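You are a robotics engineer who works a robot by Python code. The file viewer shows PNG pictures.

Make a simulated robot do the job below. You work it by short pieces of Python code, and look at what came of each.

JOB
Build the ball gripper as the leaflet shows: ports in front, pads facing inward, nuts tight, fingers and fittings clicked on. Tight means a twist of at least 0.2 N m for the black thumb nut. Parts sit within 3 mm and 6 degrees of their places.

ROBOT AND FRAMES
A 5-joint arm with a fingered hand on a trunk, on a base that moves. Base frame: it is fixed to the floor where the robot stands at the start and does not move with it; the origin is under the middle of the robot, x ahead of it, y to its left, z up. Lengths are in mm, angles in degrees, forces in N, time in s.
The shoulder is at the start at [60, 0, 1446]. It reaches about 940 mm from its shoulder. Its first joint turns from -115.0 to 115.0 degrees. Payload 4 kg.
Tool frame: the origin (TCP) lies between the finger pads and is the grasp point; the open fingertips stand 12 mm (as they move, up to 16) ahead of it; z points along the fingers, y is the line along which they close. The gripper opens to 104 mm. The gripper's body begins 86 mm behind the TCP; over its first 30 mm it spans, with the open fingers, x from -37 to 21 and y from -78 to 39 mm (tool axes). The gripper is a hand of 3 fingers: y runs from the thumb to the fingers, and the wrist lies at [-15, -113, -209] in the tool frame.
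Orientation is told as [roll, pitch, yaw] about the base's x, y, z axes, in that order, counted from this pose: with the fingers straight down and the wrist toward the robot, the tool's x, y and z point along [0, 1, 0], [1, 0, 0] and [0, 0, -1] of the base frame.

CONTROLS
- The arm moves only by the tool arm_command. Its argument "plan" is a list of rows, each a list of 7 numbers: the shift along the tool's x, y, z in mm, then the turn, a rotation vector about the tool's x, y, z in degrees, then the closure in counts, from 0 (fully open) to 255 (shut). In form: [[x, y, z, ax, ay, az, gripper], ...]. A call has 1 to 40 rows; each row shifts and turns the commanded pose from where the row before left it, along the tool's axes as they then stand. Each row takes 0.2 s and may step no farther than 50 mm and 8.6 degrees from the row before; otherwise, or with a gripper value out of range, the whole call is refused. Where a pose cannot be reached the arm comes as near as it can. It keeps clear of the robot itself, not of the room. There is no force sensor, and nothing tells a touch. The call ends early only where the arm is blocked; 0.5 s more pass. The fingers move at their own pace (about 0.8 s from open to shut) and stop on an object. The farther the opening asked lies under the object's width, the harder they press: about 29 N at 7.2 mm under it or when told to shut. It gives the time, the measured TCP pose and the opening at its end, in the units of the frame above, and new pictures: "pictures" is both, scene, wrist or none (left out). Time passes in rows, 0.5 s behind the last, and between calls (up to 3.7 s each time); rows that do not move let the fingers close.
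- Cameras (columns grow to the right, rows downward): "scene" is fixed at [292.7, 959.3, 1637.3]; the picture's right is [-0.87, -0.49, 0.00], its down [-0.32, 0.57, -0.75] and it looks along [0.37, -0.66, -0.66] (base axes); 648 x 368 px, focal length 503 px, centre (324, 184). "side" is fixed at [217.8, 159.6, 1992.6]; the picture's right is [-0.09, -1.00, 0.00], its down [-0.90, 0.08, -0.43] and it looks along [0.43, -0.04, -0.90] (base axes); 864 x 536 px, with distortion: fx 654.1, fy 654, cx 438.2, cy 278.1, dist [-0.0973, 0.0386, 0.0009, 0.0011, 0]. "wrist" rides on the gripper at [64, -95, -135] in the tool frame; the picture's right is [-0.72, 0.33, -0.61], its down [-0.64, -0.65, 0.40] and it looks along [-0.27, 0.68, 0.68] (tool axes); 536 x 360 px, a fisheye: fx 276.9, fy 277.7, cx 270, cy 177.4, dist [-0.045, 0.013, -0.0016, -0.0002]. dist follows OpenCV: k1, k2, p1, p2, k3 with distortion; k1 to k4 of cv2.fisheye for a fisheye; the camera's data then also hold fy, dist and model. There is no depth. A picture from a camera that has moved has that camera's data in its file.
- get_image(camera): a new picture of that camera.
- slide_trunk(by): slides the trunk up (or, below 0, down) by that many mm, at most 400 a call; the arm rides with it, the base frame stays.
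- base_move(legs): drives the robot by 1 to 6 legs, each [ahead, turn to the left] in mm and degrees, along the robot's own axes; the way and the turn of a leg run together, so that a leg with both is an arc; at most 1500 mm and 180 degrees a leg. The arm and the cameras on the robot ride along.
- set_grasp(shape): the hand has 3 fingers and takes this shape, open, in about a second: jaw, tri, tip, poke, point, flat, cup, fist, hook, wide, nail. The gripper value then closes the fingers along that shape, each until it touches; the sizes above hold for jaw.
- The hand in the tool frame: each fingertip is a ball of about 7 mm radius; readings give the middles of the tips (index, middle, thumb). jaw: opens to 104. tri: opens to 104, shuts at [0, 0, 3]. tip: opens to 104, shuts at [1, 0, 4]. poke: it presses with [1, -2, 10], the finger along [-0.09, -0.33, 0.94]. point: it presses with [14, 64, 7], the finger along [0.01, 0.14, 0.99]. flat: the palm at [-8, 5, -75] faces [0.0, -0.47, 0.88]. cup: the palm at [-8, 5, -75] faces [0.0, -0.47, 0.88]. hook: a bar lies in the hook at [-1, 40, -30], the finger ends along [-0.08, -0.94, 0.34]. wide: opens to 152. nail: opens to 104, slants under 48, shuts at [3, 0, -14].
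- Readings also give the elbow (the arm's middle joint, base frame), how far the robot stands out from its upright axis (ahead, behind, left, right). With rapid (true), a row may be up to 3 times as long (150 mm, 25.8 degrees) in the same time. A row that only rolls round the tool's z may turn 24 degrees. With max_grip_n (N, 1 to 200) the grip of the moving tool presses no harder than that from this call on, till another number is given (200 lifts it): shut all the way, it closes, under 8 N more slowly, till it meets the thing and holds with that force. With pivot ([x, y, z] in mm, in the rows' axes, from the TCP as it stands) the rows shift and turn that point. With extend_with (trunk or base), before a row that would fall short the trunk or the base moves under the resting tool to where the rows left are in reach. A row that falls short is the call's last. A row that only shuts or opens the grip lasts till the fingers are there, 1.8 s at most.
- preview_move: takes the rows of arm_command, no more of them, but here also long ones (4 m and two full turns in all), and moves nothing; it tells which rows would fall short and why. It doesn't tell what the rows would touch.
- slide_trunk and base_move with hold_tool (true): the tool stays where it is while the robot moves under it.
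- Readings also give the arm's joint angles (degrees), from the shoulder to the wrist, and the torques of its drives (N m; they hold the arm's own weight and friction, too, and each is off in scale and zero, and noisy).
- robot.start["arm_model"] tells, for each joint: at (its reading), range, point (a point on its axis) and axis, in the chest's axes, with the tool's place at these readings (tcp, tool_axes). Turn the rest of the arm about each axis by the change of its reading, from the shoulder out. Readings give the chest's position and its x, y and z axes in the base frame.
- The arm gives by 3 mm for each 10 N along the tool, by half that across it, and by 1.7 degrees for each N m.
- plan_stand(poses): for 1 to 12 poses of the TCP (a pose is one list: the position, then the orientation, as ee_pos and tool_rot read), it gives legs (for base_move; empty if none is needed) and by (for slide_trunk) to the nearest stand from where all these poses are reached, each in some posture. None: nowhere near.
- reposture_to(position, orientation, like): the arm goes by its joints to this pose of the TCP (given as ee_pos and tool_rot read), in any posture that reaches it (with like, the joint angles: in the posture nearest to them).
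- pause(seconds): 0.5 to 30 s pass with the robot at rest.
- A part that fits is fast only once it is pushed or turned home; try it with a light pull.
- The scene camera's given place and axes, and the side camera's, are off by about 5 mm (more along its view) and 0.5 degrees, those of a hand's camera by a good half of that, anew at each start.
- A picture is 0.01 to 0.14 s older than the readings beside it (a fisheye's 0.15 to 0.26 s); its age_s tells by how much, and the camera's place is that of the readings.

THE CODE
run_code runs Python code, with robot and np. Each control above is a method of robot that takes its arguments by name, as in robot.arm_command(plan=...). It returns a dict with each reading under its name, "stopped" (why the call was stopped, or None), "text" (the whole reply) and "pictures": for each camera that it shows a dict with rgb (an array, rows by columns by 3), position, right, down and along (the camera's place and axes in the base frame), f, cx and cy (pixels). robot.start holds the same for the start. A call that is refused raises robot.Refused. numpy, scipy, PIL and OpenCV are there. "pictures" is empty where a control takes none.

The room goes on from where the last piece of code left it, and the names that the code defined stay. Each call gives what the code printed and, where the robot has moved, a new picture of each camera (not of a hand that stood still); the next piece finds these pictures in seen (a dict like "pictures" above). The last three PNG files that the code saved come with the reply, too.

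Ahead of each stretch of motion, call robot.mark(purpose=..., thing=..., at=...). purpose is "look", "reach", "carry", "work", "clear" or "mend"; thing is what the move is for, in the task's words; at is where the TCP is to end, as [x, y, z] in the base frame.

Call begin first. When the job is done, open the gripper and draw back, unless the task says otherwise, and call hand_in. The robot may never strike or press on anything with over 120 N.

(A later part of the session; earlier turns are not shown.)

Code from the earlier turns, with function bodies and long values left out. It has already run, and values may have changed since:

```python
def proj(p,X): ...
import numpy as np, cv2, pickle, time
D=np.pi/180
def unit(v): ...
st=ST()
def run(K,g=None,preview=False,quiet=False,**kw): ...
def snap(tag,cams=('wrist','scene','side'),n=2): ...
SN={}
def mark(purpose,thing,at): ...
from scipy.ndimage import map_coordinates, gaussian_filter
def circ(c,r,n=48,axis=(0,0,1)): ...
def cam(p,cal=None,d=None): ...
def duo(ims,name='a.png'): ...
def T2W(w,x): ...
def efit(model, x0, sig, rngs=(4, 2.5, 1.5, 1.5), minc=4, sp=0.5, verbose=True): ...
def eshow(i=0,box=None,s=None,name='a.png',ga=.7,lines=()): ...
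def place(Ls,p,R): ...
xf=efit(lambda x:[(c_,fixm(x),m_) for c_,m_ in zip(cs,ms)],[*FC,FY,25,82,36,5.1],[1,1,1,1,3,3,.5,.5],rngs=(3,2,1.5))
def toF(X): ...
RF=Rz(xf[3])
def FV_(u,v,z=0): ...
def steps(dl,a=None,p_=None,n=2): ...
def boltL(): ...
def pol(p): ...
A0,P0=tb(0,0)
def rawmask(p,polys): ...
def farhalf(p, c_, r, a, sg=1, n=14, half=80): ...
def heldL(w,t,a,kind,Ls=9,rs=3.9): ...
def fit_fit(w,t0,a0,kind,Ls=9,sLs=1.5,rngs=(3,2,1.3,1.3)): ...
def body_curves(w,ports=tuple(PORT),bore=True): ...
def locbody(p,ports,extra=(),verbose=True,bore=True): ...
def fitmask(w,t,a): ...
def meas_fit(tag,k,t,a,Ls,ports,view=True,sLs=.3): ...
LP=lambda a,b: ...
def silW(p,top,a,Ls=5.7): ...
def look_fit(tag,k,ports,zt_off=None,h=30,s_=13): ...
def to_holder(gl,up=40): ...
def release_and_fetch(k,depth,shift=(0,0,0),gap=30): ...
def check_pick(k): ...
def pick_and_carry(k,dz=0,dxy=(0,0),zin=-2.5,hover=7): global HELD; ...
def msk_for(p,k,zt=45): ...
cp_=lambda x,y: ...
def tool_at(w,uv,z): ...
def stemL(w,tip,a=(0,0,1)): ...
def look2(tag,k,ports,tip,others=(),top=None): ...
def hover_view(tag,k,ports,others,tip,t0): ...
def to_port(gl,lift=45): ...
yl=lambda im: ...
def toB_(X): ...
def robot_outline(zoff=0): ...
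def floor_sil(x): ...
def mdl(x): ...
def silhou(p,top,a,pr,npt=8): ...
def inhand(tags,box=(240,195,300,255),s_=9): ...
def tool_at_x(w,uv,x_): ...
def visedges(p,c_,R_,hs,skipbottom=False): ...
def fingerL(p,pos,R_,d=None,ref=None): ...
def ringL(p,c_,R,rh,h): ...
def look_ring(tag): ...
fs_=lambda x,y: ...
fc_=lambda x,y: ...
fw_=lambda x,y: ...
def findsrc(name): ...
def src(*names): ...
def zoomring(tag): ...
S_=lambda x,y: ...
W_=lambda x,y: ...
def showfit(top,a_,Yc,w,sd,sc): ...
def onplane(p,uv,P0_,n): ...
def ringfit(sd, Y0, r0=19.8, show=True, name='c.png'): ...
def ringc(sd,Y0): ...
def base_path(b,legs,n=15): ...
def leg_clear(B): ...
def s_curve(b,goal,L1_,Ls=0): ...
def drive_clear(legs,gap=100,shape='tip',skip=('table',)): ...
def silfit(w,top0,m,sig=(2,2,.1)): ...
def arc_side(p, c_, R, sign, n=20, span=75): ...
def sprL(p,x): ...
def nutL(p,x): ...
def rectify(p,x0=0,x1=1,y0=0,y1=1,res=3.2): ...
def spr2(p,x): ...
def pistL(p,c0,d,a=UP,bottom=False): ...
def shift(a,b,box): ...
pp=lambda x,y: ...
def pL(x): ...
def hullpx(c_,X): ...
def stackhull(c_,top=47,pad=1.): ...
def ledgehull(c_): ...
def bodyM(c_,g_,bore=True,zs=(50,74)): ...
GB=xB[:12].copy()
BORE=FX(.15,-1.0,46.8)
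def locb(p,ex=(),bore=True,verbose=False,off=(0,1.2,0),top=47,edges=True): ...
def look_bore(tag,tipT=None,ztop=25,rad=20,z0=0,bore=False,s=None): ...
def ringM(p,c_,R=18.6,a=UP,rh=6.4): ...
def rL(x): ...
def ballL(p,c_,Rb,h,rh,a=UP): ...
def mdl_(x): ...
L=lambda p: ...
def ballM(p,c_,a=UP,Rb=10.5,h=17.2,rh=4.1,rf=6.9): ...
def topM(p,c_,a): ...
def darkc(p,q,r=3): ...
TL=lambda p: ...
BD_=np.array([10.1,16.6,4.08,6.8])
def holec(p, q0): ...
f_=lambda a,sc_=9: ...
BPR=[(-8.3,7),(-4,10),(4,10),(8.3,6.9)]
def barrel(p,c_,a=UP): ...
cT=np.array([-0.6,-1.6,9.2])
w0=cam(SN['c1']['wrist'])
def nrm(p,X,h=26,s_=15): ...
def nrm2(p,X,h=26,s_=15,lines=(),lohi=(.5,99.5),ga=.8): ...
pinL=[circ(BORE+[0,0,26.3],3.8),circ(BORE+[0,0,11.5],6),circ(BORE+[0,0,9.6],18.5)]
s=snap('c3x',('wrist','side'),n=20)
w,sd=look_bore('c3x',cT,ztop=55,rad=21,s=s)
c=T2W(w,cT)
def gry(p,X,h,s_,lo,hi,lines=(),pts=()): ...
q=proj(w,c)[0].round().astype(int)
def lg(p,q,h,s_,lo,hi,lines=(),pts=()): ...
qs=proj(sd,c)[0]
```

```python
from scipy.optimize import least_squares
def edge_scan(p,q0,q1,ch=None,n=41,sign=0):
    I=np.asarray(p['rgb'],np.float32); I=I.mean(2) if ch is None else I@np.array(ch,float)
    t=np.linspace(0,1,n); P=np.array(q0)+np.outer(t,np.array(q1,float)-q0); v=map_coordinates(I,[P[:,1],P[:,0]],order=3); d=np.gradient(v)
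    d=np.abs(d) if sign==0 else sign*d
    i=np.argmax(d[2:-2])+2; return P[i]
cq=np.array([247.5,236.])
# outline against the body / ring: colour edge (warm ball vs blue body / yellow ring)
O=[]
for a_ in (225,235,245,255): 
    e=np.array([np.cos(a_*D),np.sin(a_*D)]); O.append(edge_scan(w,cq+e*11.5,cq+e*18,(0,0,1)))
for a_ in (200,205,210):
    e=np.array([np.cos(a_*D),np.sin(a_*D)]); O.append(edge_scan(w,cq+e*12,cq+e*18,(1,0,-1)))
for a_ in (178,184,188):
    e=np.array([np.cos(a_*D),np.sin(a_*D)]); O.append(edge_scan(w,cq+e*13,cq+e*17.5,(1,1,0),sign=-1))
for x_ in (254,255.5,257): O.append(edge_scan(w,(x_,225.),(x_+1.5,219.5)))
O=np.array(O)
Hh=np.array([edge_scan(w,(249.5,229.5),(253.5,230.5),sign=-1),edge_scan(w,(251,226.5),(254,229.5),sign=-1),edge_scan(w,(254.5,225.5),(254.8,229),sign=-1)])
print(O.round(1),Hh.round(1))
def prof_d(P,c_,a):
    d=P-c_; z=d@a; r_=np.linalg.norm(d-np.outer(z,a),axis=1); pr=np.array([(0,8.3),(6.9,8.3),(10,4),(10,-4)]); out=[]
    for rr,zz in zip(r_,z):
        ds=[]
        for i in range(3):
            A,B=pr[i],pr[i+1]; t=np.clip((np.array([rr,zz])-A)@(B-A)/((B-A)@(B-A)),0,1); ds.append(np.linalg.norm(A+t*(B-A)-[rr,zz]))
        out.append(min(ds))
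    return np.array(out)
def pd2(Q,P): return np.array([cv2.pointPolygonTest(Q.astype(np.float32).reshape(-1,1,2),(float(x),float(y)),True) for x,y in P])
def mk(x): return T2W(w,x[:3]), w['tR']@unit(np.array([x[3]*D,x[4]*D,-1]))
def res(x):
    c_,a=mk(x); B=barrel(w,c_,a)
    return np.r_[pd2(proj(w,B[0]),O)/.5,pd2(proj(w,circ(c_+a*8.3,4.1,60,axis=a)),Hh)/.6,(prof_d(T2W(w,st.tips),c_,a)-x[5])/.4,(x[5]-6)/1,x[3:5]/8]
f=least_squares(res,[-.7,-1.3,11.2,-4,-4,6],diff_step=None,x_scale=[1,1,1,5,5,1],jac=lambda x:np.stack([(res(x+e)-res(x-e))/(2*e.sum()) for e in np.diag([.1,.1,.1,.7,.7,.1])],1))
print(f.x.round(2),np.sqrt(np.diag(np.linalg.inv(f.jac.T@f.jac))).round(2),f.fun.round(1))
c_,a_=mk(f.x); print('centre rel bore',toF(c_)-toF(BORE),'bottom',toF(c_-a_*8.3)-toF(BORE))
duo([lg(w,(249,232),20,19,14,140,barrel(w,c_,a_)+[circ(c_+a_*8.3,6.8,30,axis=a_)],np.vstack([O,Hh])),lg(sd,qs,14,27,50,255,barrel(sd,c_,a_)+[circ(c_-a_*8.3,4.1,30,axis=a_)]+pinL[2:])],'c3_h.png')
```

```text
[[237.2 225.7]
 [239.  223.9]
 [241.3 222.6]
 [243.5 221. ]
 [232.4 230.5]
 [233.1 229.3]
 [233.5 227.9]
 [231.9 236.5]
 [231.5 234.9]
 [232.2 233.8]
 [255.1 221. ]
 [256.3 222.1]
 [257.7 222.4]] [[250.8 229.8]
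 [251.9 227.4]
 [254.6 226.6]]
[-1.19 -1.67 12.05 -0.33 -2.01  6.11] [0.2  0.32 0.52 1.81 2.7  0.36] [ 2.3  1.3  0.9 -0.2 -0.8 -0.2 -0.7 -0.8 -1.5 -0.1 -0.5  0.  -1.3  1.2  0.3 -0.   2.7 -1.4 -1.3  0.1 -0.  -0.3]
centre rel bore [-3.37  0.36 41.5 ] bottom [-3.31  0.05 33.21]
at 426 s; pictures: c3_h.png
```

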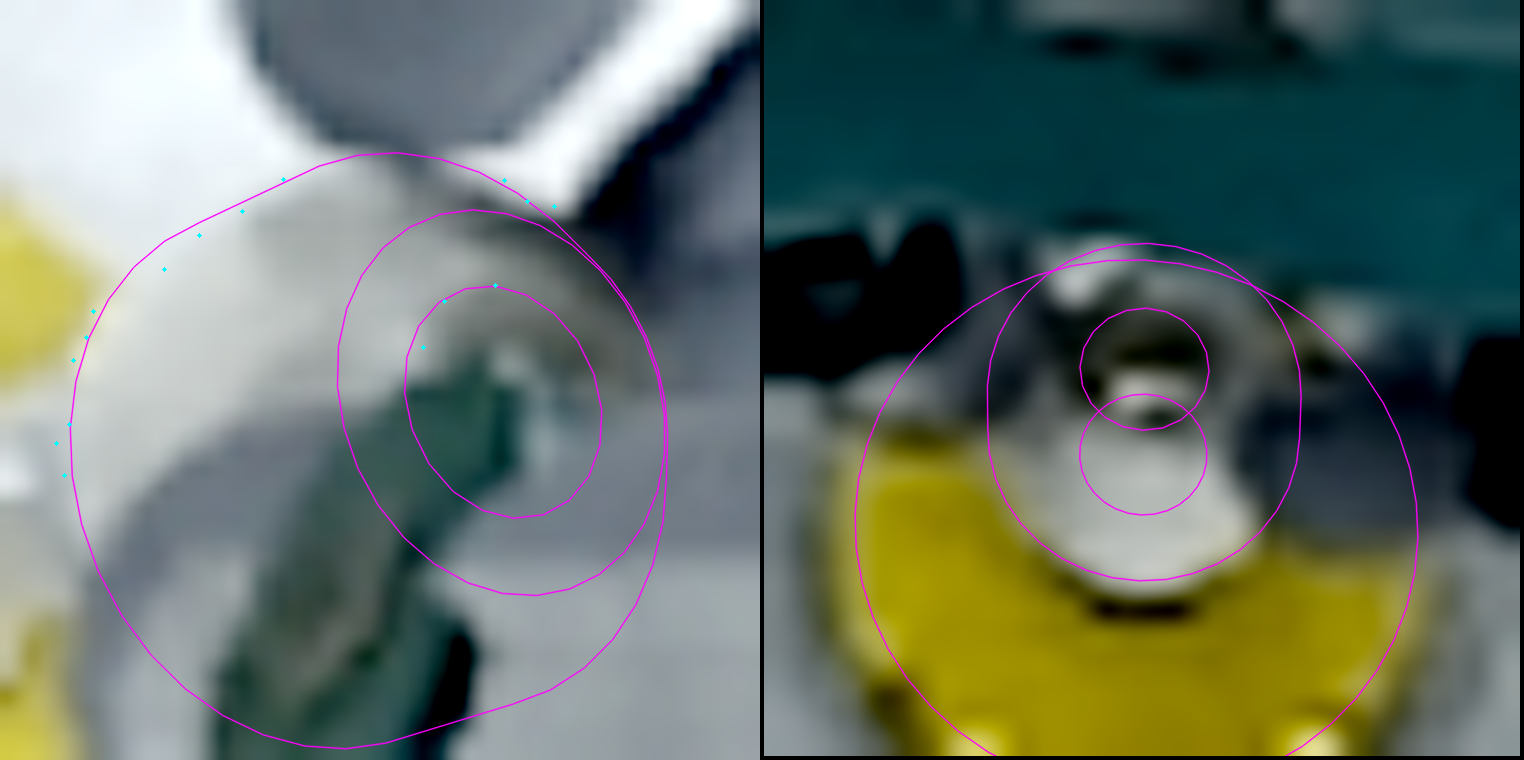

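```python
cT=np.array([-1.1,-1.6,12.0]); bT=np.array([-0.75,-1.35,20.3]); HELD=np.array([[*cT,10.5]])
mark('carry','white ball onto the rod tip',BORE+[0,0,11.5+20.3])
run(steps([(1.4,.1,-2),(2.4,.2,-4.5)],A0,P0,n=2),max_grip_n=2)
s=snap('c4',('wrist','side'),n=12); w,sd=look_bore('c4',bT,ztop=50,rad=21,s=s)
c_,a_=mk(f.x); qs=proj(sd,c_)[0]
duo([lg(w,(249,232),20,19,14,140,barrel(w,c_,a_)+pinL[:1]),lg(sd,qs,14,27,50,255,barrel(sd,c_,a_)+[circ(c_-a_*8.3,4.1,30,axis=a_)]+pinL[2:])],'c4_a.png')
```

```text
t 427.1 stop=None p [590.9  70.  928.8] uvz [553.03 219.59 928.8 ] err(uvz) [-2.62  0.75 -0.18] erot [-0.14  0.18 -0.01] gap 9.7
   al,ph,psi,off [ 37.1   -0.49 -94.16   0.12] S [ 482.62  508.46 1442.  ] head -13.6 q [ 80.4  81.  131.4 -69.5  -0.4] tq [ -0.5  -13.79   2.03  -0.64   0.02] tips [[9.0, 9.0, 2.3], [-8.5, 10.8, 4.3], [1.1, -15.0, 3.4]]
hand rel bore [ 1.3   1.37 49.09] true-cmd [-1.99  2.63  0.79] tq6 -0.64 ('pt rel bore', array([ 0.22,  2.49, 28.79]))
at 427 s; pictures: scene, wrist, side, c4_a.png
```

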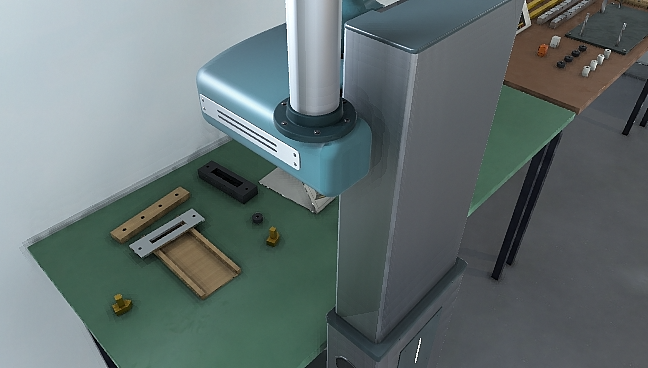

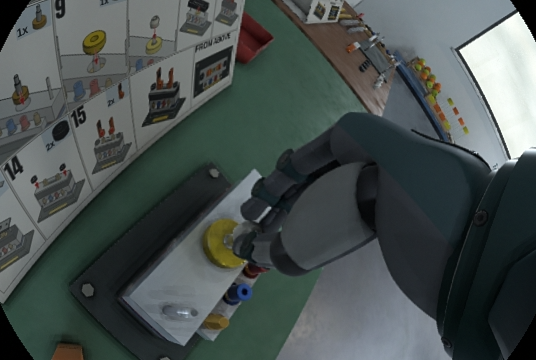

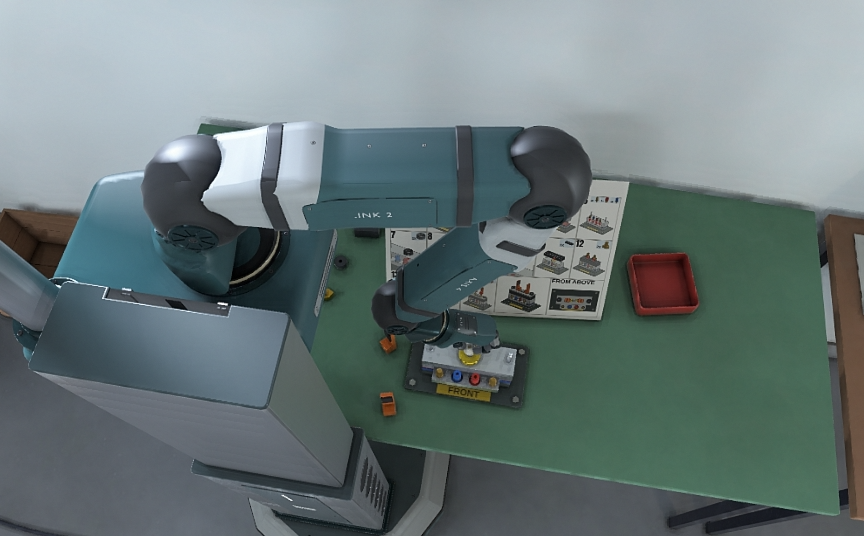

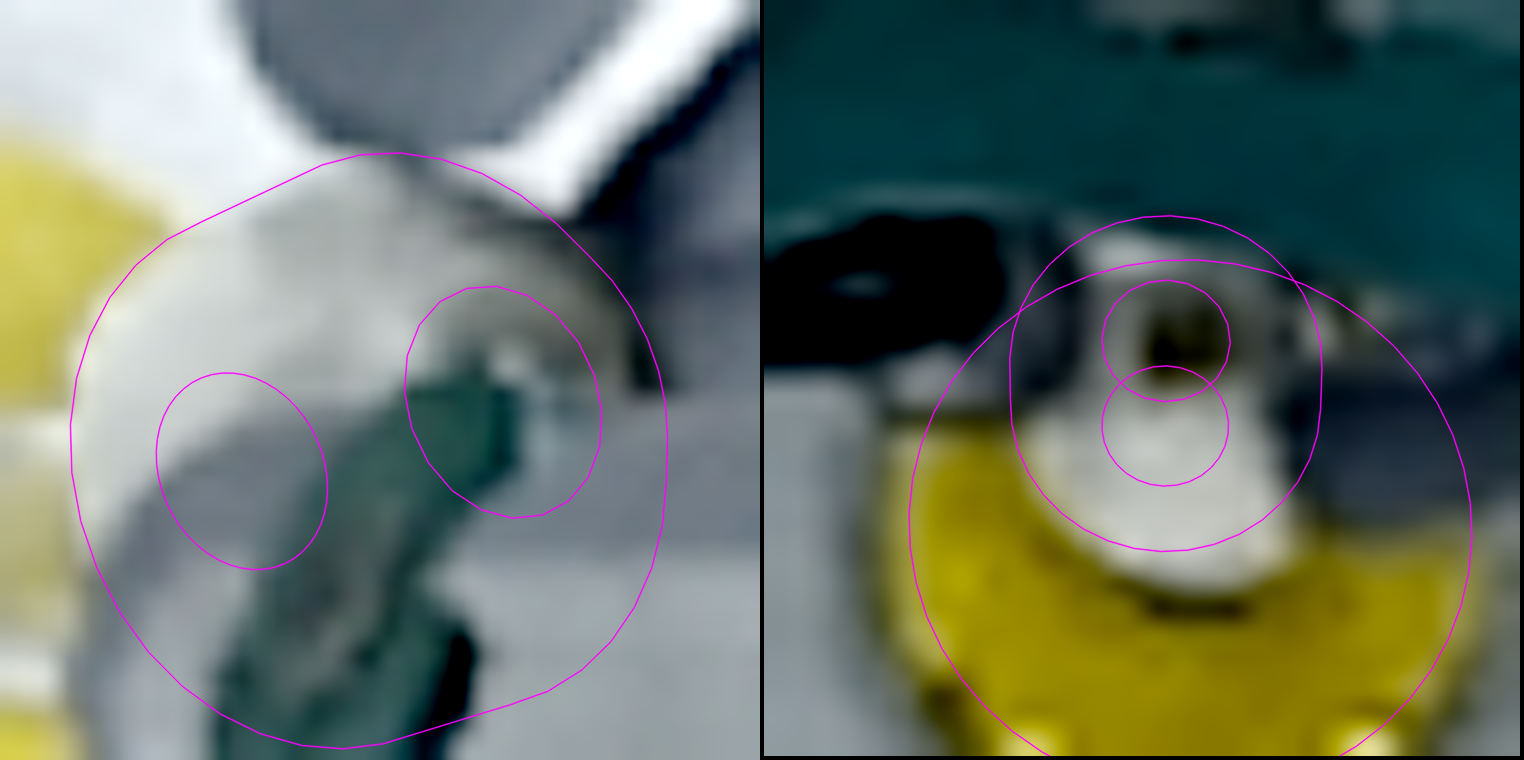

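```python
src('ringM','bodyM')
w=locb(s['wrist'],[[circ(BORE,21),circ(BORE+[0,0,50],21)]],False,verbose=True)
eshow(0,(60,160,300,360),4,'c4_b.png',lines=pinL+place(boltL(),xf[:3],RF))
w3=cam(SN['c3x']['wrist'])
duo([lg(w3,(222,243),32,12,14,170,pinL),lg(w,(228,243),32,12,14,170,pinL)],'c4_c.png')
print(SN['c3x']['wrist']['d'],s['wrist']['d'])
```

```text
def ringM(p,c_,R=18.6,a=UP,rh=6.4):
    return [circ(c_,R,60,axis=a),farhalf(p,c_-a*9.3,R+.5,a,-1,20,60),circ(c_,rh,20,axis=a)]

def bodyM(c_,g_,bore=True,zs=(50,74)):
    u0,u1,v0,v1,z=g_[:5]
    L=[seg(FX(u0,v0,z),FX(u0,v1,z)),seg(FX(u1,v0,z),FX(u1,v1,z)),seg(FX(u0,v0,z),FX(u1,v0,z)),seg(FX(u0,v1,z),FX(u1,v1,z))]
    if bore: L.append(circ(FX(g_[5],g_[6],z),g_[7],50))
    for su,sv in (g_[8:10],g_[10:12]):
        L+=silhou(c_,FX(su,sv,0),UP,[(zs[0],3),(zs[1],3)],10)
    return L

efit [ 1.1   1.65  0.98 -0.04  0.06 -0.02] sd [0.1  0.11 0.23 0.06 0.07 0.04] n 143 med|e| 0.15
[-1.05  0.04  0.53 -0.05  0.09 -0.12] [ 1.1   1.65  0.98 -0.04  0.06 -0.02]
at 427 s; pictures: c4_b.png, c4_c.png
```

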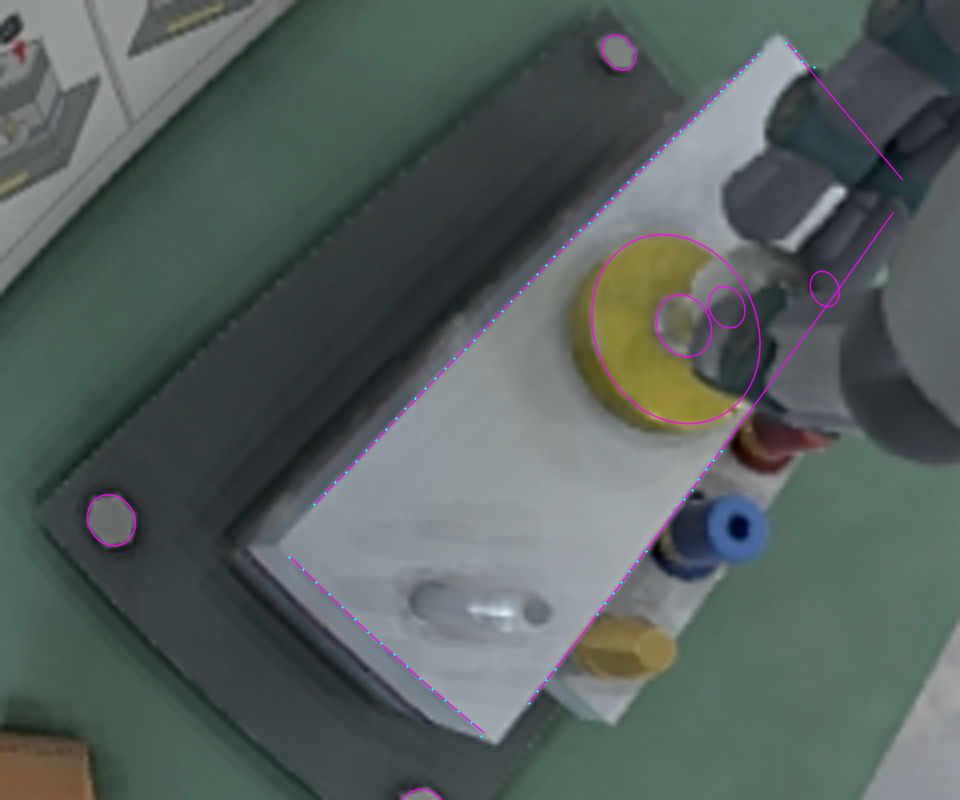

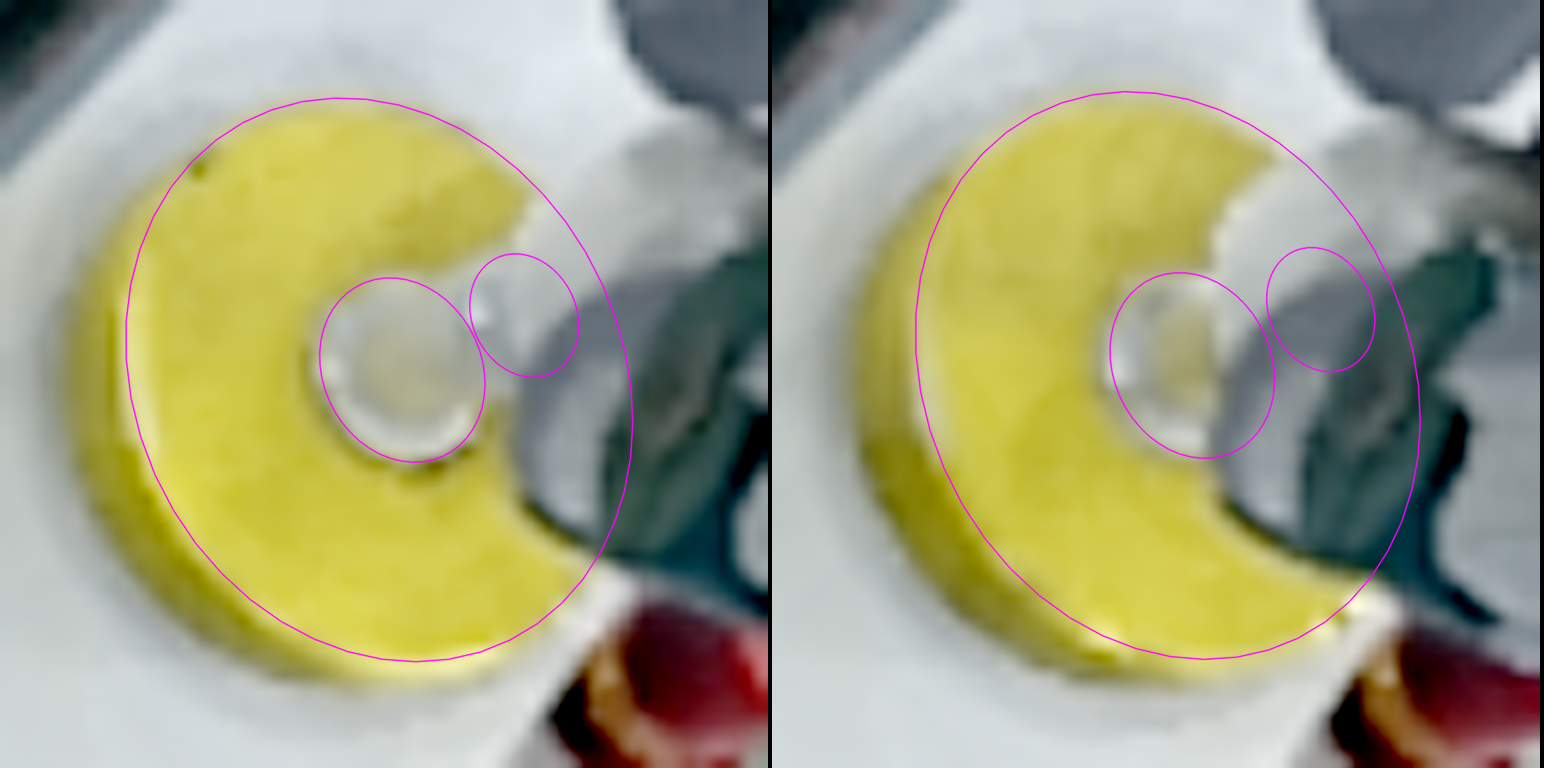

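```python
run(steps([(0,-1.2,-.6),(0,-1.5,-1.8)],A0,P0,n=2),max_grip_n=2)
s=snap('c5',('wrist','side'),n=12); w,sd=look_bore('c5',bT,ztop=50,rad=21,s=s)
c_,a_=mk(f.x); qs=proj(sd,c_)[0]
duo([lg(w,(249,232),20,19,14,140,barrel(w,c_,a_)+pinL[:1]+[circ(T2W(w,bT),4.1)]),lg(sd,qs,14,27,50,255,barrel(sd,c_,a_)+[circ(c_-a_*8.3,4.1,30,axis=a_)]+pinL[2:])],'c5_a.png')
```

```text
t 428.0 stop=None p [591.3  66.7 927.4] uvz [554.27 216.5  927.4 ] err(uvz) [-1.39 -0.84  0.22] erot [-0.12  0.08  0.01] gap 10.3
   al,ph,psi,off [ 37.1   -0.38 -94.11   0.17] S [ 482.72  508.48 1442.  ] head -13.6 q [ 80.2  81.2 130.7 -69.   -0.2] tq [ -0.12 -13.29   1.88  -0.63   0.03] tips [[9.0, 9.0, 2.3], [-8.5, 10.8, 4.3], [1.1, -15.0, 3.4]]
hand rel bore [ 2.92 -1.13 46.65] true-cmd [-0.37  1.63  0.15] tq6 -0.63 ('pt rel bore', array([ 1.86, -0.01, 26.35]))
at 428 s; pictures: scene, wrist, side, c5_a.png
```

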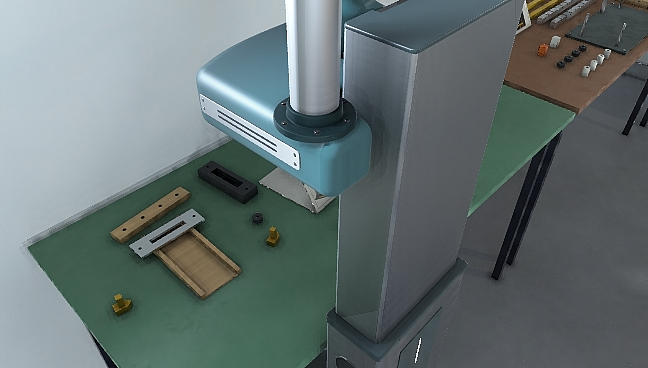

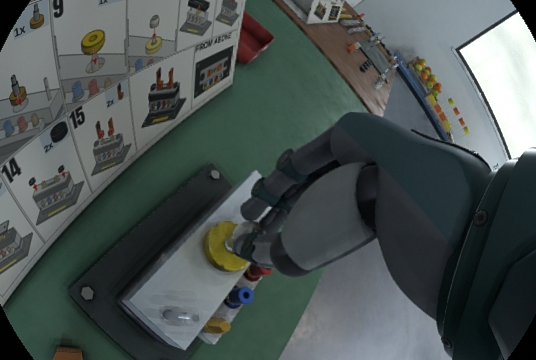

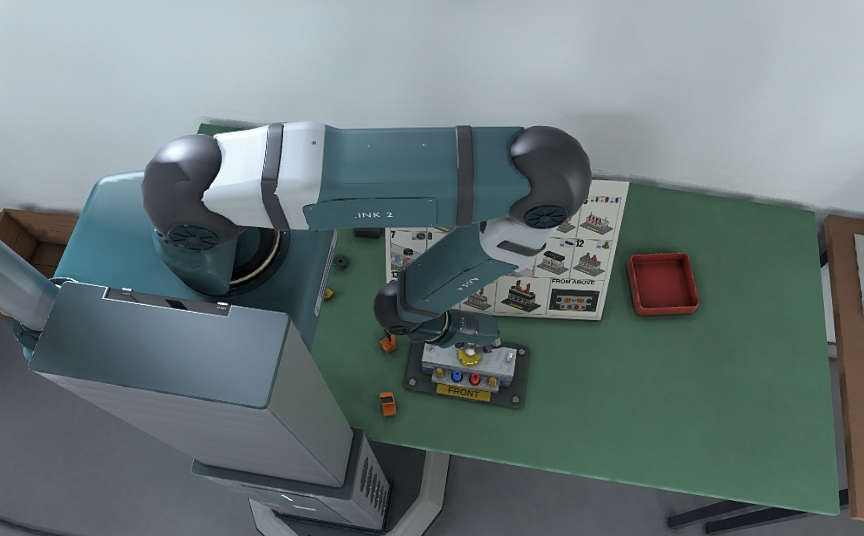

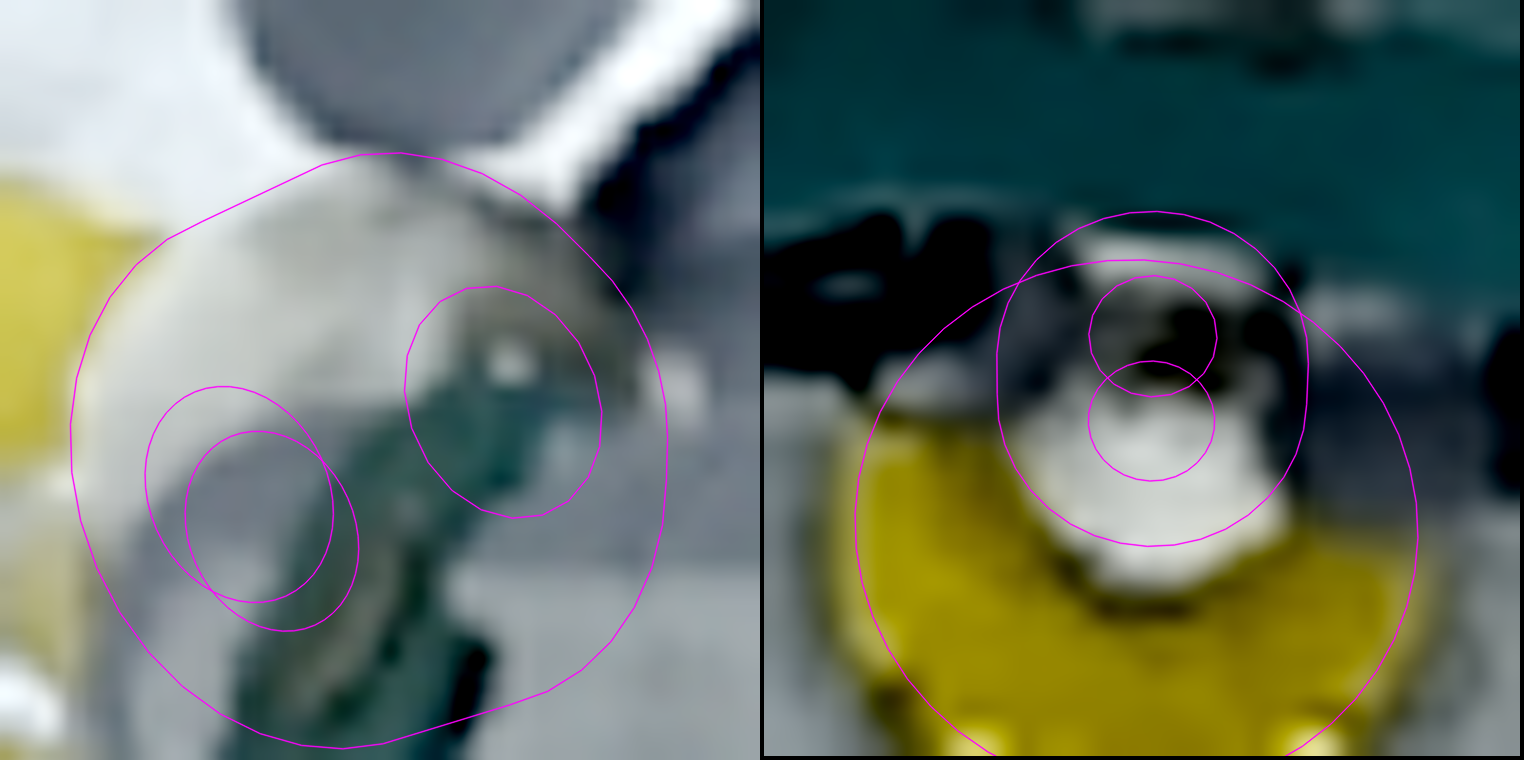

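```python
w4=cam(SN['c4']['wrist'])
duo([lg(w4,(252,236),30,13,14,140),lg(w,(252,236),30,13,14,140)],'c5_b.png')
for nm,bx in (('thumb',(236,240,275,262)),('index',(240,198,262,220)),('ball',(230,219,250,232)),('mid',(262,208,285,232))): print(nm,shift(w4,w,bx))
r=robot.get_image(camera='wrist'); print(r['text'][:900])
# side camera local offset from ring + body
sdd=cam(s['side'])
def smodel(x):
    p=dict(sdd); p['position']=sdd['position']+FV_(x[0],x[1],0)
    return [(p,[circ(BORE+[0,0,9.6],18.6,60),circ(BORE,19.1,60)][1:]+bodyM(p,GB,False)[:4],None)]
x=efit(smodel,[0,0],[2,2],rngs=(1.5,1.2,1)); eshow(0,name='c5_c.png')
```

```text
thumb [0.53 0.01]
index [0.   0.03]
ball [-0.07  0.61]
mid [ 0.12 -0.14]
taken
efit [-0.06 -0.19] sd [0.1  0.13] n 180 med|e| 0.24
at 428 s; pictures: c5_b.png, c5_c.png
```

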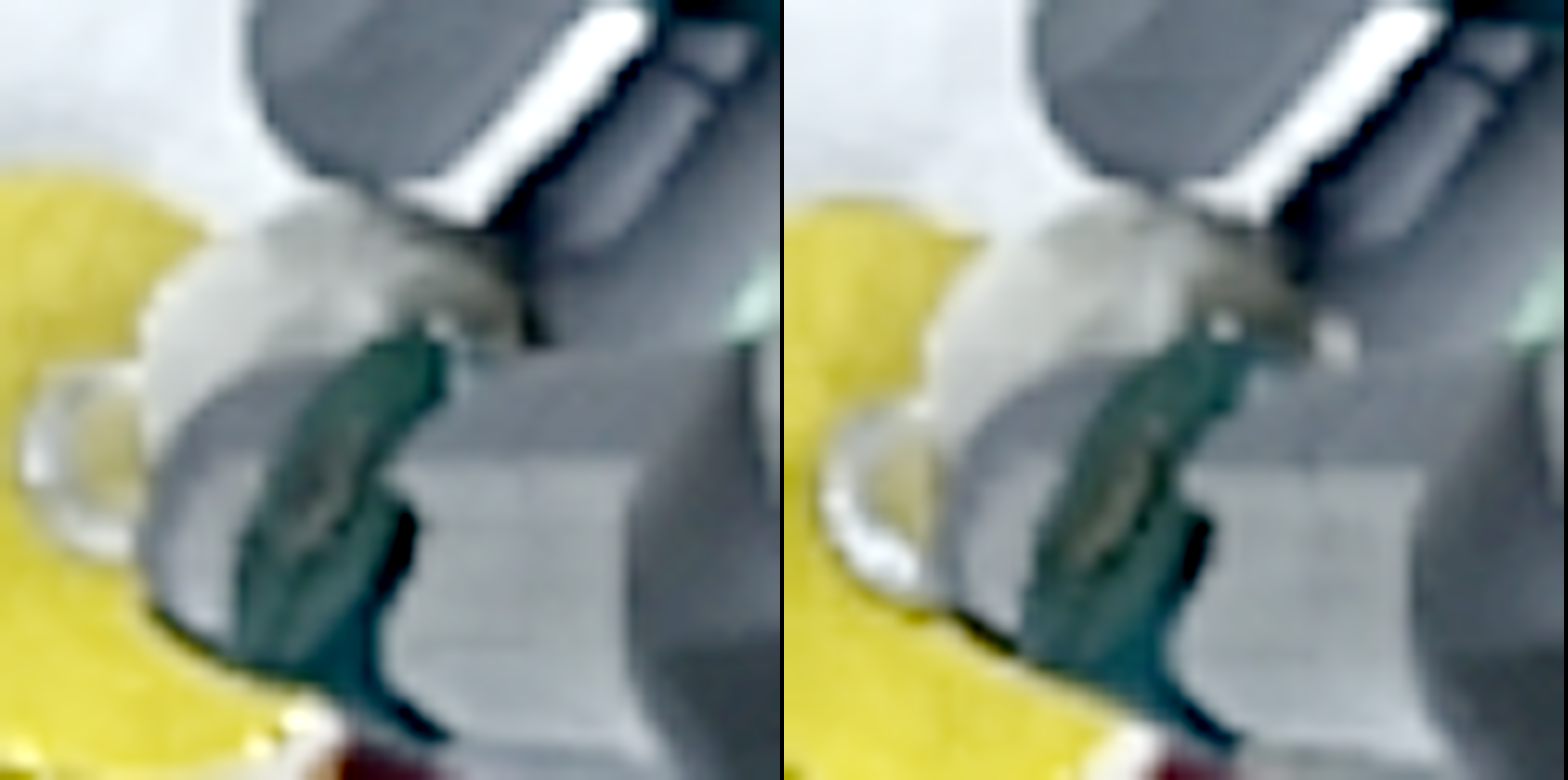

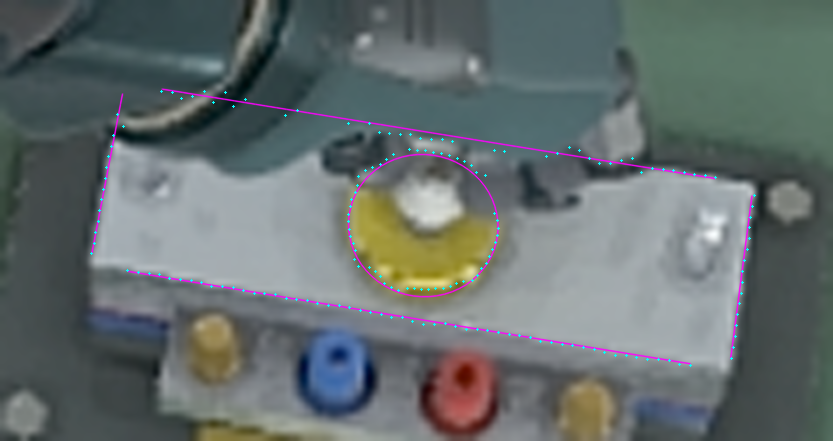

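```python
run(steps([(-1.1,.5,-.3),(-1.6,.7,-1.2),(-1.6,.7,-2.2)],A0,P0,n=2),max_grip_n=2)
s=snap('c6',('wrist','side'),n=12); w,sd=look_bore('c6',bT,ztop=50,rad=21,s=s)
c_,a_=mk(f.x); qs=proj(sd,c_)[0]
duo([lg(w,(252,236),30,13,14,140,barrel(w,c_,a_)),lg(sd,qs,14,27,50,255,barrel(sd,c_,a_)+pinL[2:])],'c6_a.png')
```

```text
t 429.1 stop=None p [590.7  66.6 927.1] uvz [553.71 216.25 927.1 ] err(uvz) [-0.34 -1.79  2.12] erot [-0.   -0.   -0.09] gap 10.3
   al,ph,psi,off [ 37.    -0.02 -94.13   0.02] S [ 482.62  508.46 1442.01] head -13.6 q [ 80.5  81.5 130.6 -69.1   0. ] tq [ -0.26 -13.37   1.76  -0.62   0.03] tips [[9.0, 9.0, 2.3], [-8.5, 10.8, 4.3], [1.1, -15.0, 3.4]]
hand rel bore [ 1.39 -1.44 45.48] true-cmd [-0.3   0.62  1.18] tq6 -0.62 ('pt rel bore', array([ 0.37, -0.29, 25.18]))
at 429 s; pictures: scene, wrist, side, c6_a.png
```

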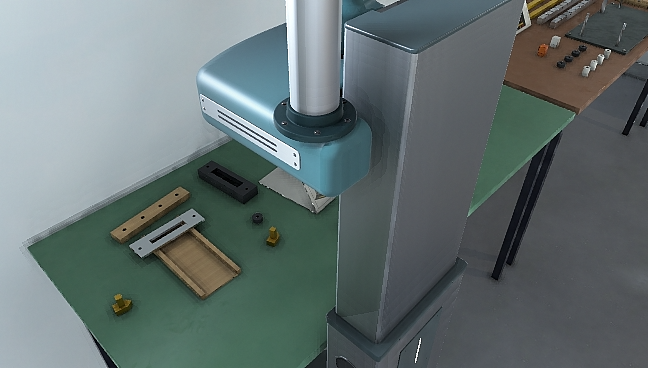

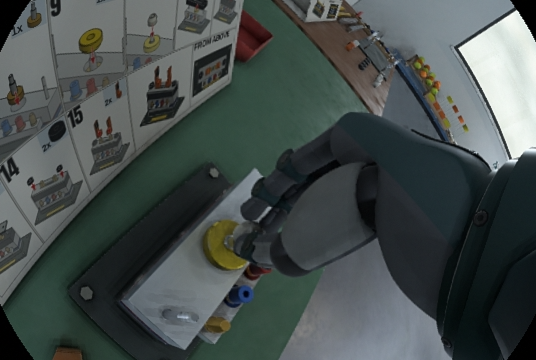

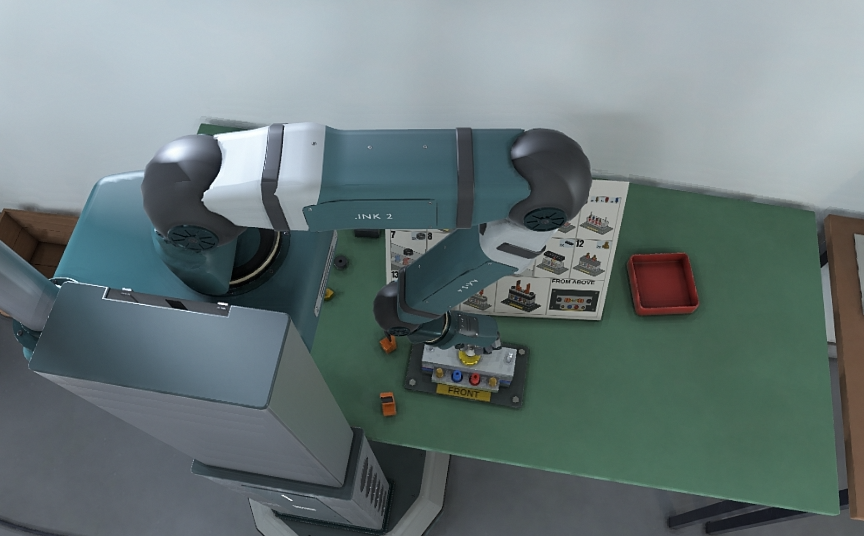

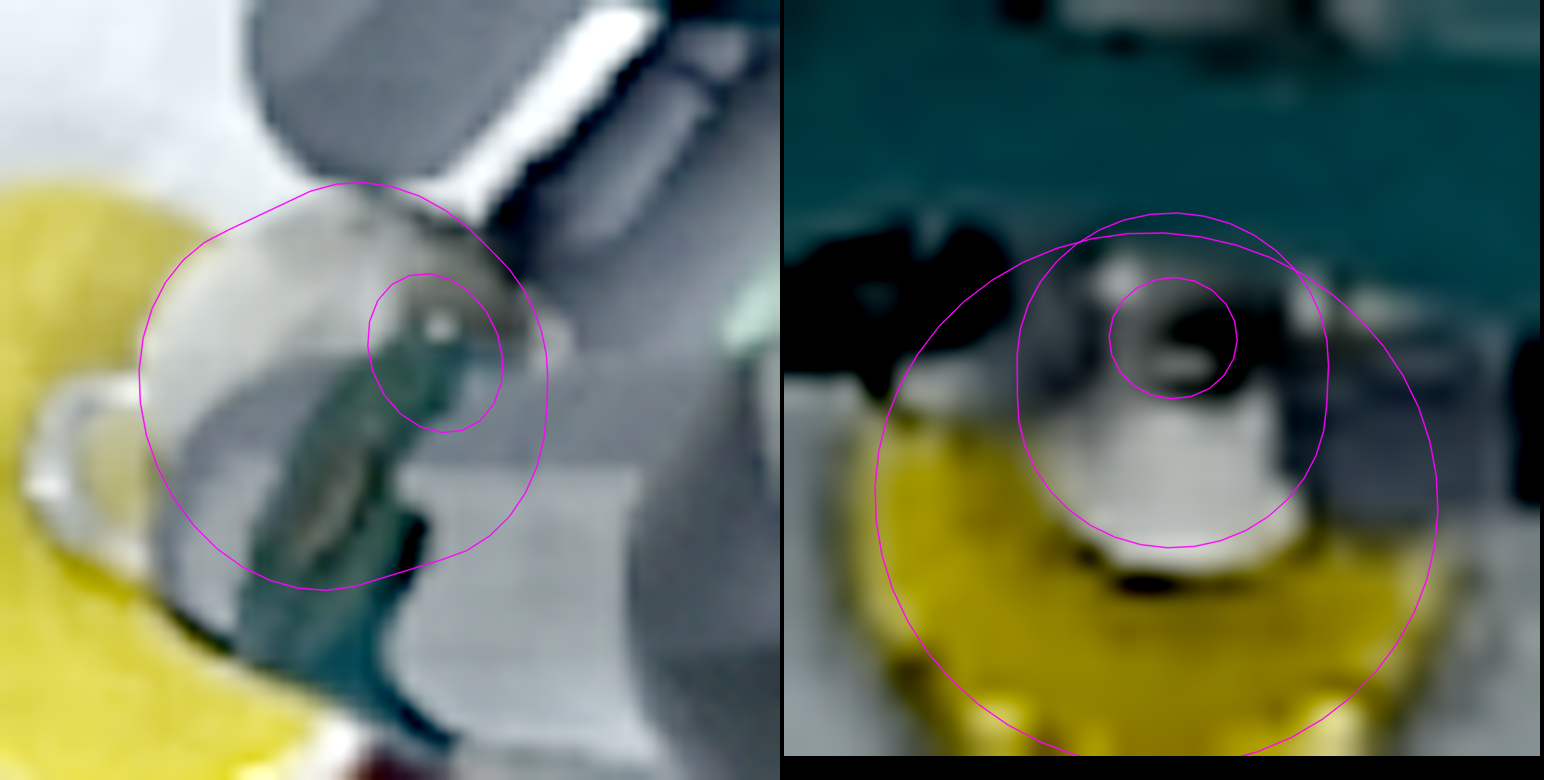

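```python
run(steps([(0,.8,-1.2),(0,1.1,-2.6),(0,1.1,-4.2)],A0,P0,n=1),max_grip_n=2)
s=snap('c7',('wrist','side'),n=12); w,sd=look_bore('c7',bT,ztop=50,rad=21,s=s)
c_,a_=mk(f.x); qs=proj(sd,c_)[0]
duo([lg(w,(252,236),30,13,14,140,barrel(w,c_,a_)),lg(sd,qs,14,27,50,255,barrel(sd,c_,a_)+pinL[2:])],'c7_a.png')
```

```text
t 430.1 stop=None p [589.7  69.2 920.6] uvz [552.08 218.5  920.6 ] err(uvz) [-1.98 -0.63 -0.18] erot [-0.   -0.   -0.15] gap 10.3
   al,ph,psi,off [ 37.    -0.31 -94.49   0.24] S [ 482.62  508.46 1442.  ] head -13.6 q [ 80.5  82.3 129.8 -69.2   0. ] tq [ -0.65 -13.02   1.76  -0.68   0.05] tips [[9.0, 9.0, 2.3], [-8.5, 10.8, 4.3], [1.1, -15.0, 3.4]]
hand rel bore [ 0.95 -0.8  41.3 ] true-cmd [-0.74  0.16  1.2 ] tq6 -0.68 ('pt rel bore', array([-0.06,  0.34, 21.  ]))
at 430 s; pictures: scene, wrist, side, c7_a.png
```

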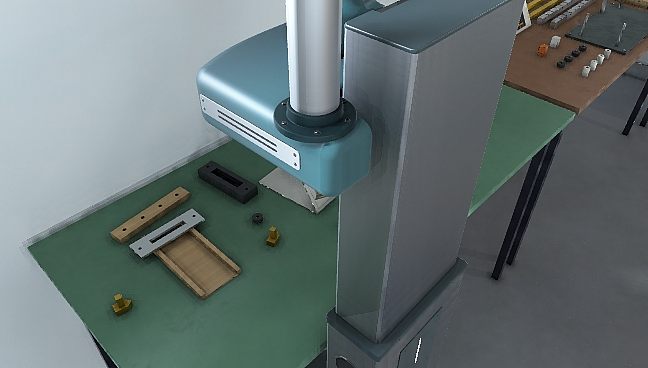

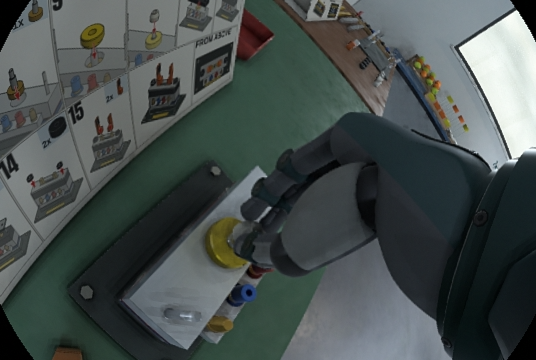

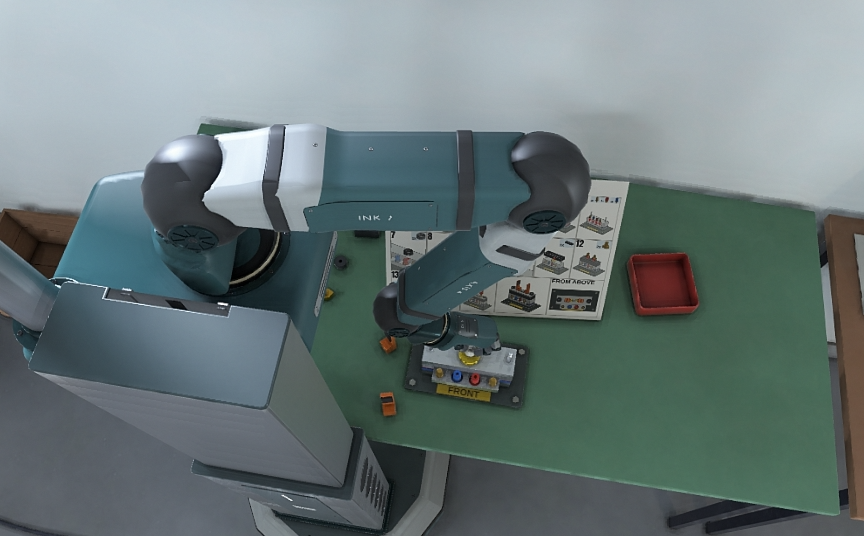

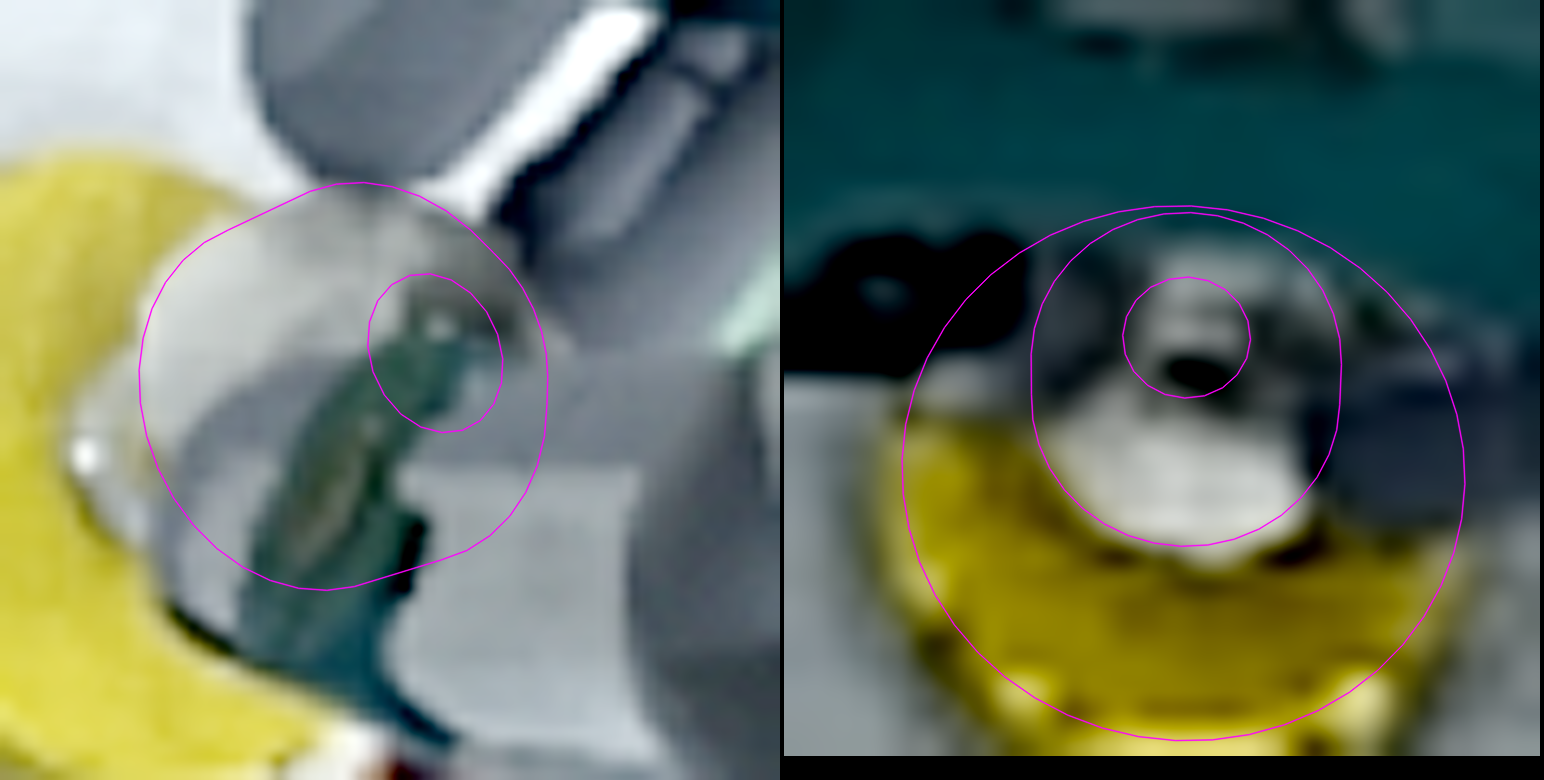

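```python
run(steps([(0,0,-3),(0,0,-6.5),(0,0,-9.3),(0,0,-10.3)],A0,P0,n=1),max_grip_n=2)
s=snap('c8',('wrist','side'),n=12); w,sd=look_bore('c8',bT,ztop=45,rad=21,s=s)
c_=BORE+[0,0,19.8]; qs=proj(sd,c_)[0]
duo([lg(w,(252,236),30,13,14,140,barrel(w,c_)+pinL[2:]),lg(sd,qs,14,27,50,255,barrel(sd,c_)+pinL[2:])],'c8_a.png')
```

```text
t 431.2 stop=None p [590.5  68.7 911.6] uvz [552.98 218.23 911.6 ] err(uvz) [-1.08 -0.91  1.12] erot [-0.   -0.   -0.15] gap 10.3
   al,ph,psi,off [ 37.    -0.13 -94.27   0.1 ] S [ 482.72  508.49 1442.  ] head -13.6 q [ 80.6  83.8 128.4 -69.3  -0.1] tq [ -0.3  -13.43   1.85  -0.69   0.03] tips [[9.0, 9.0, 2.3], [-8.5, 10.8, 4.3], [1.1, -15.0, 3.4]]
hand rel bore [ 1.19 -0.64 32.72] true-cmd [-0.5   0.32  2.92] tq6 -0.69 ('pt rel bore', array([ 0.17,  0.51, 12.42]))
at 431 s; pictures: scene, wrist, side, c8_a.png
```

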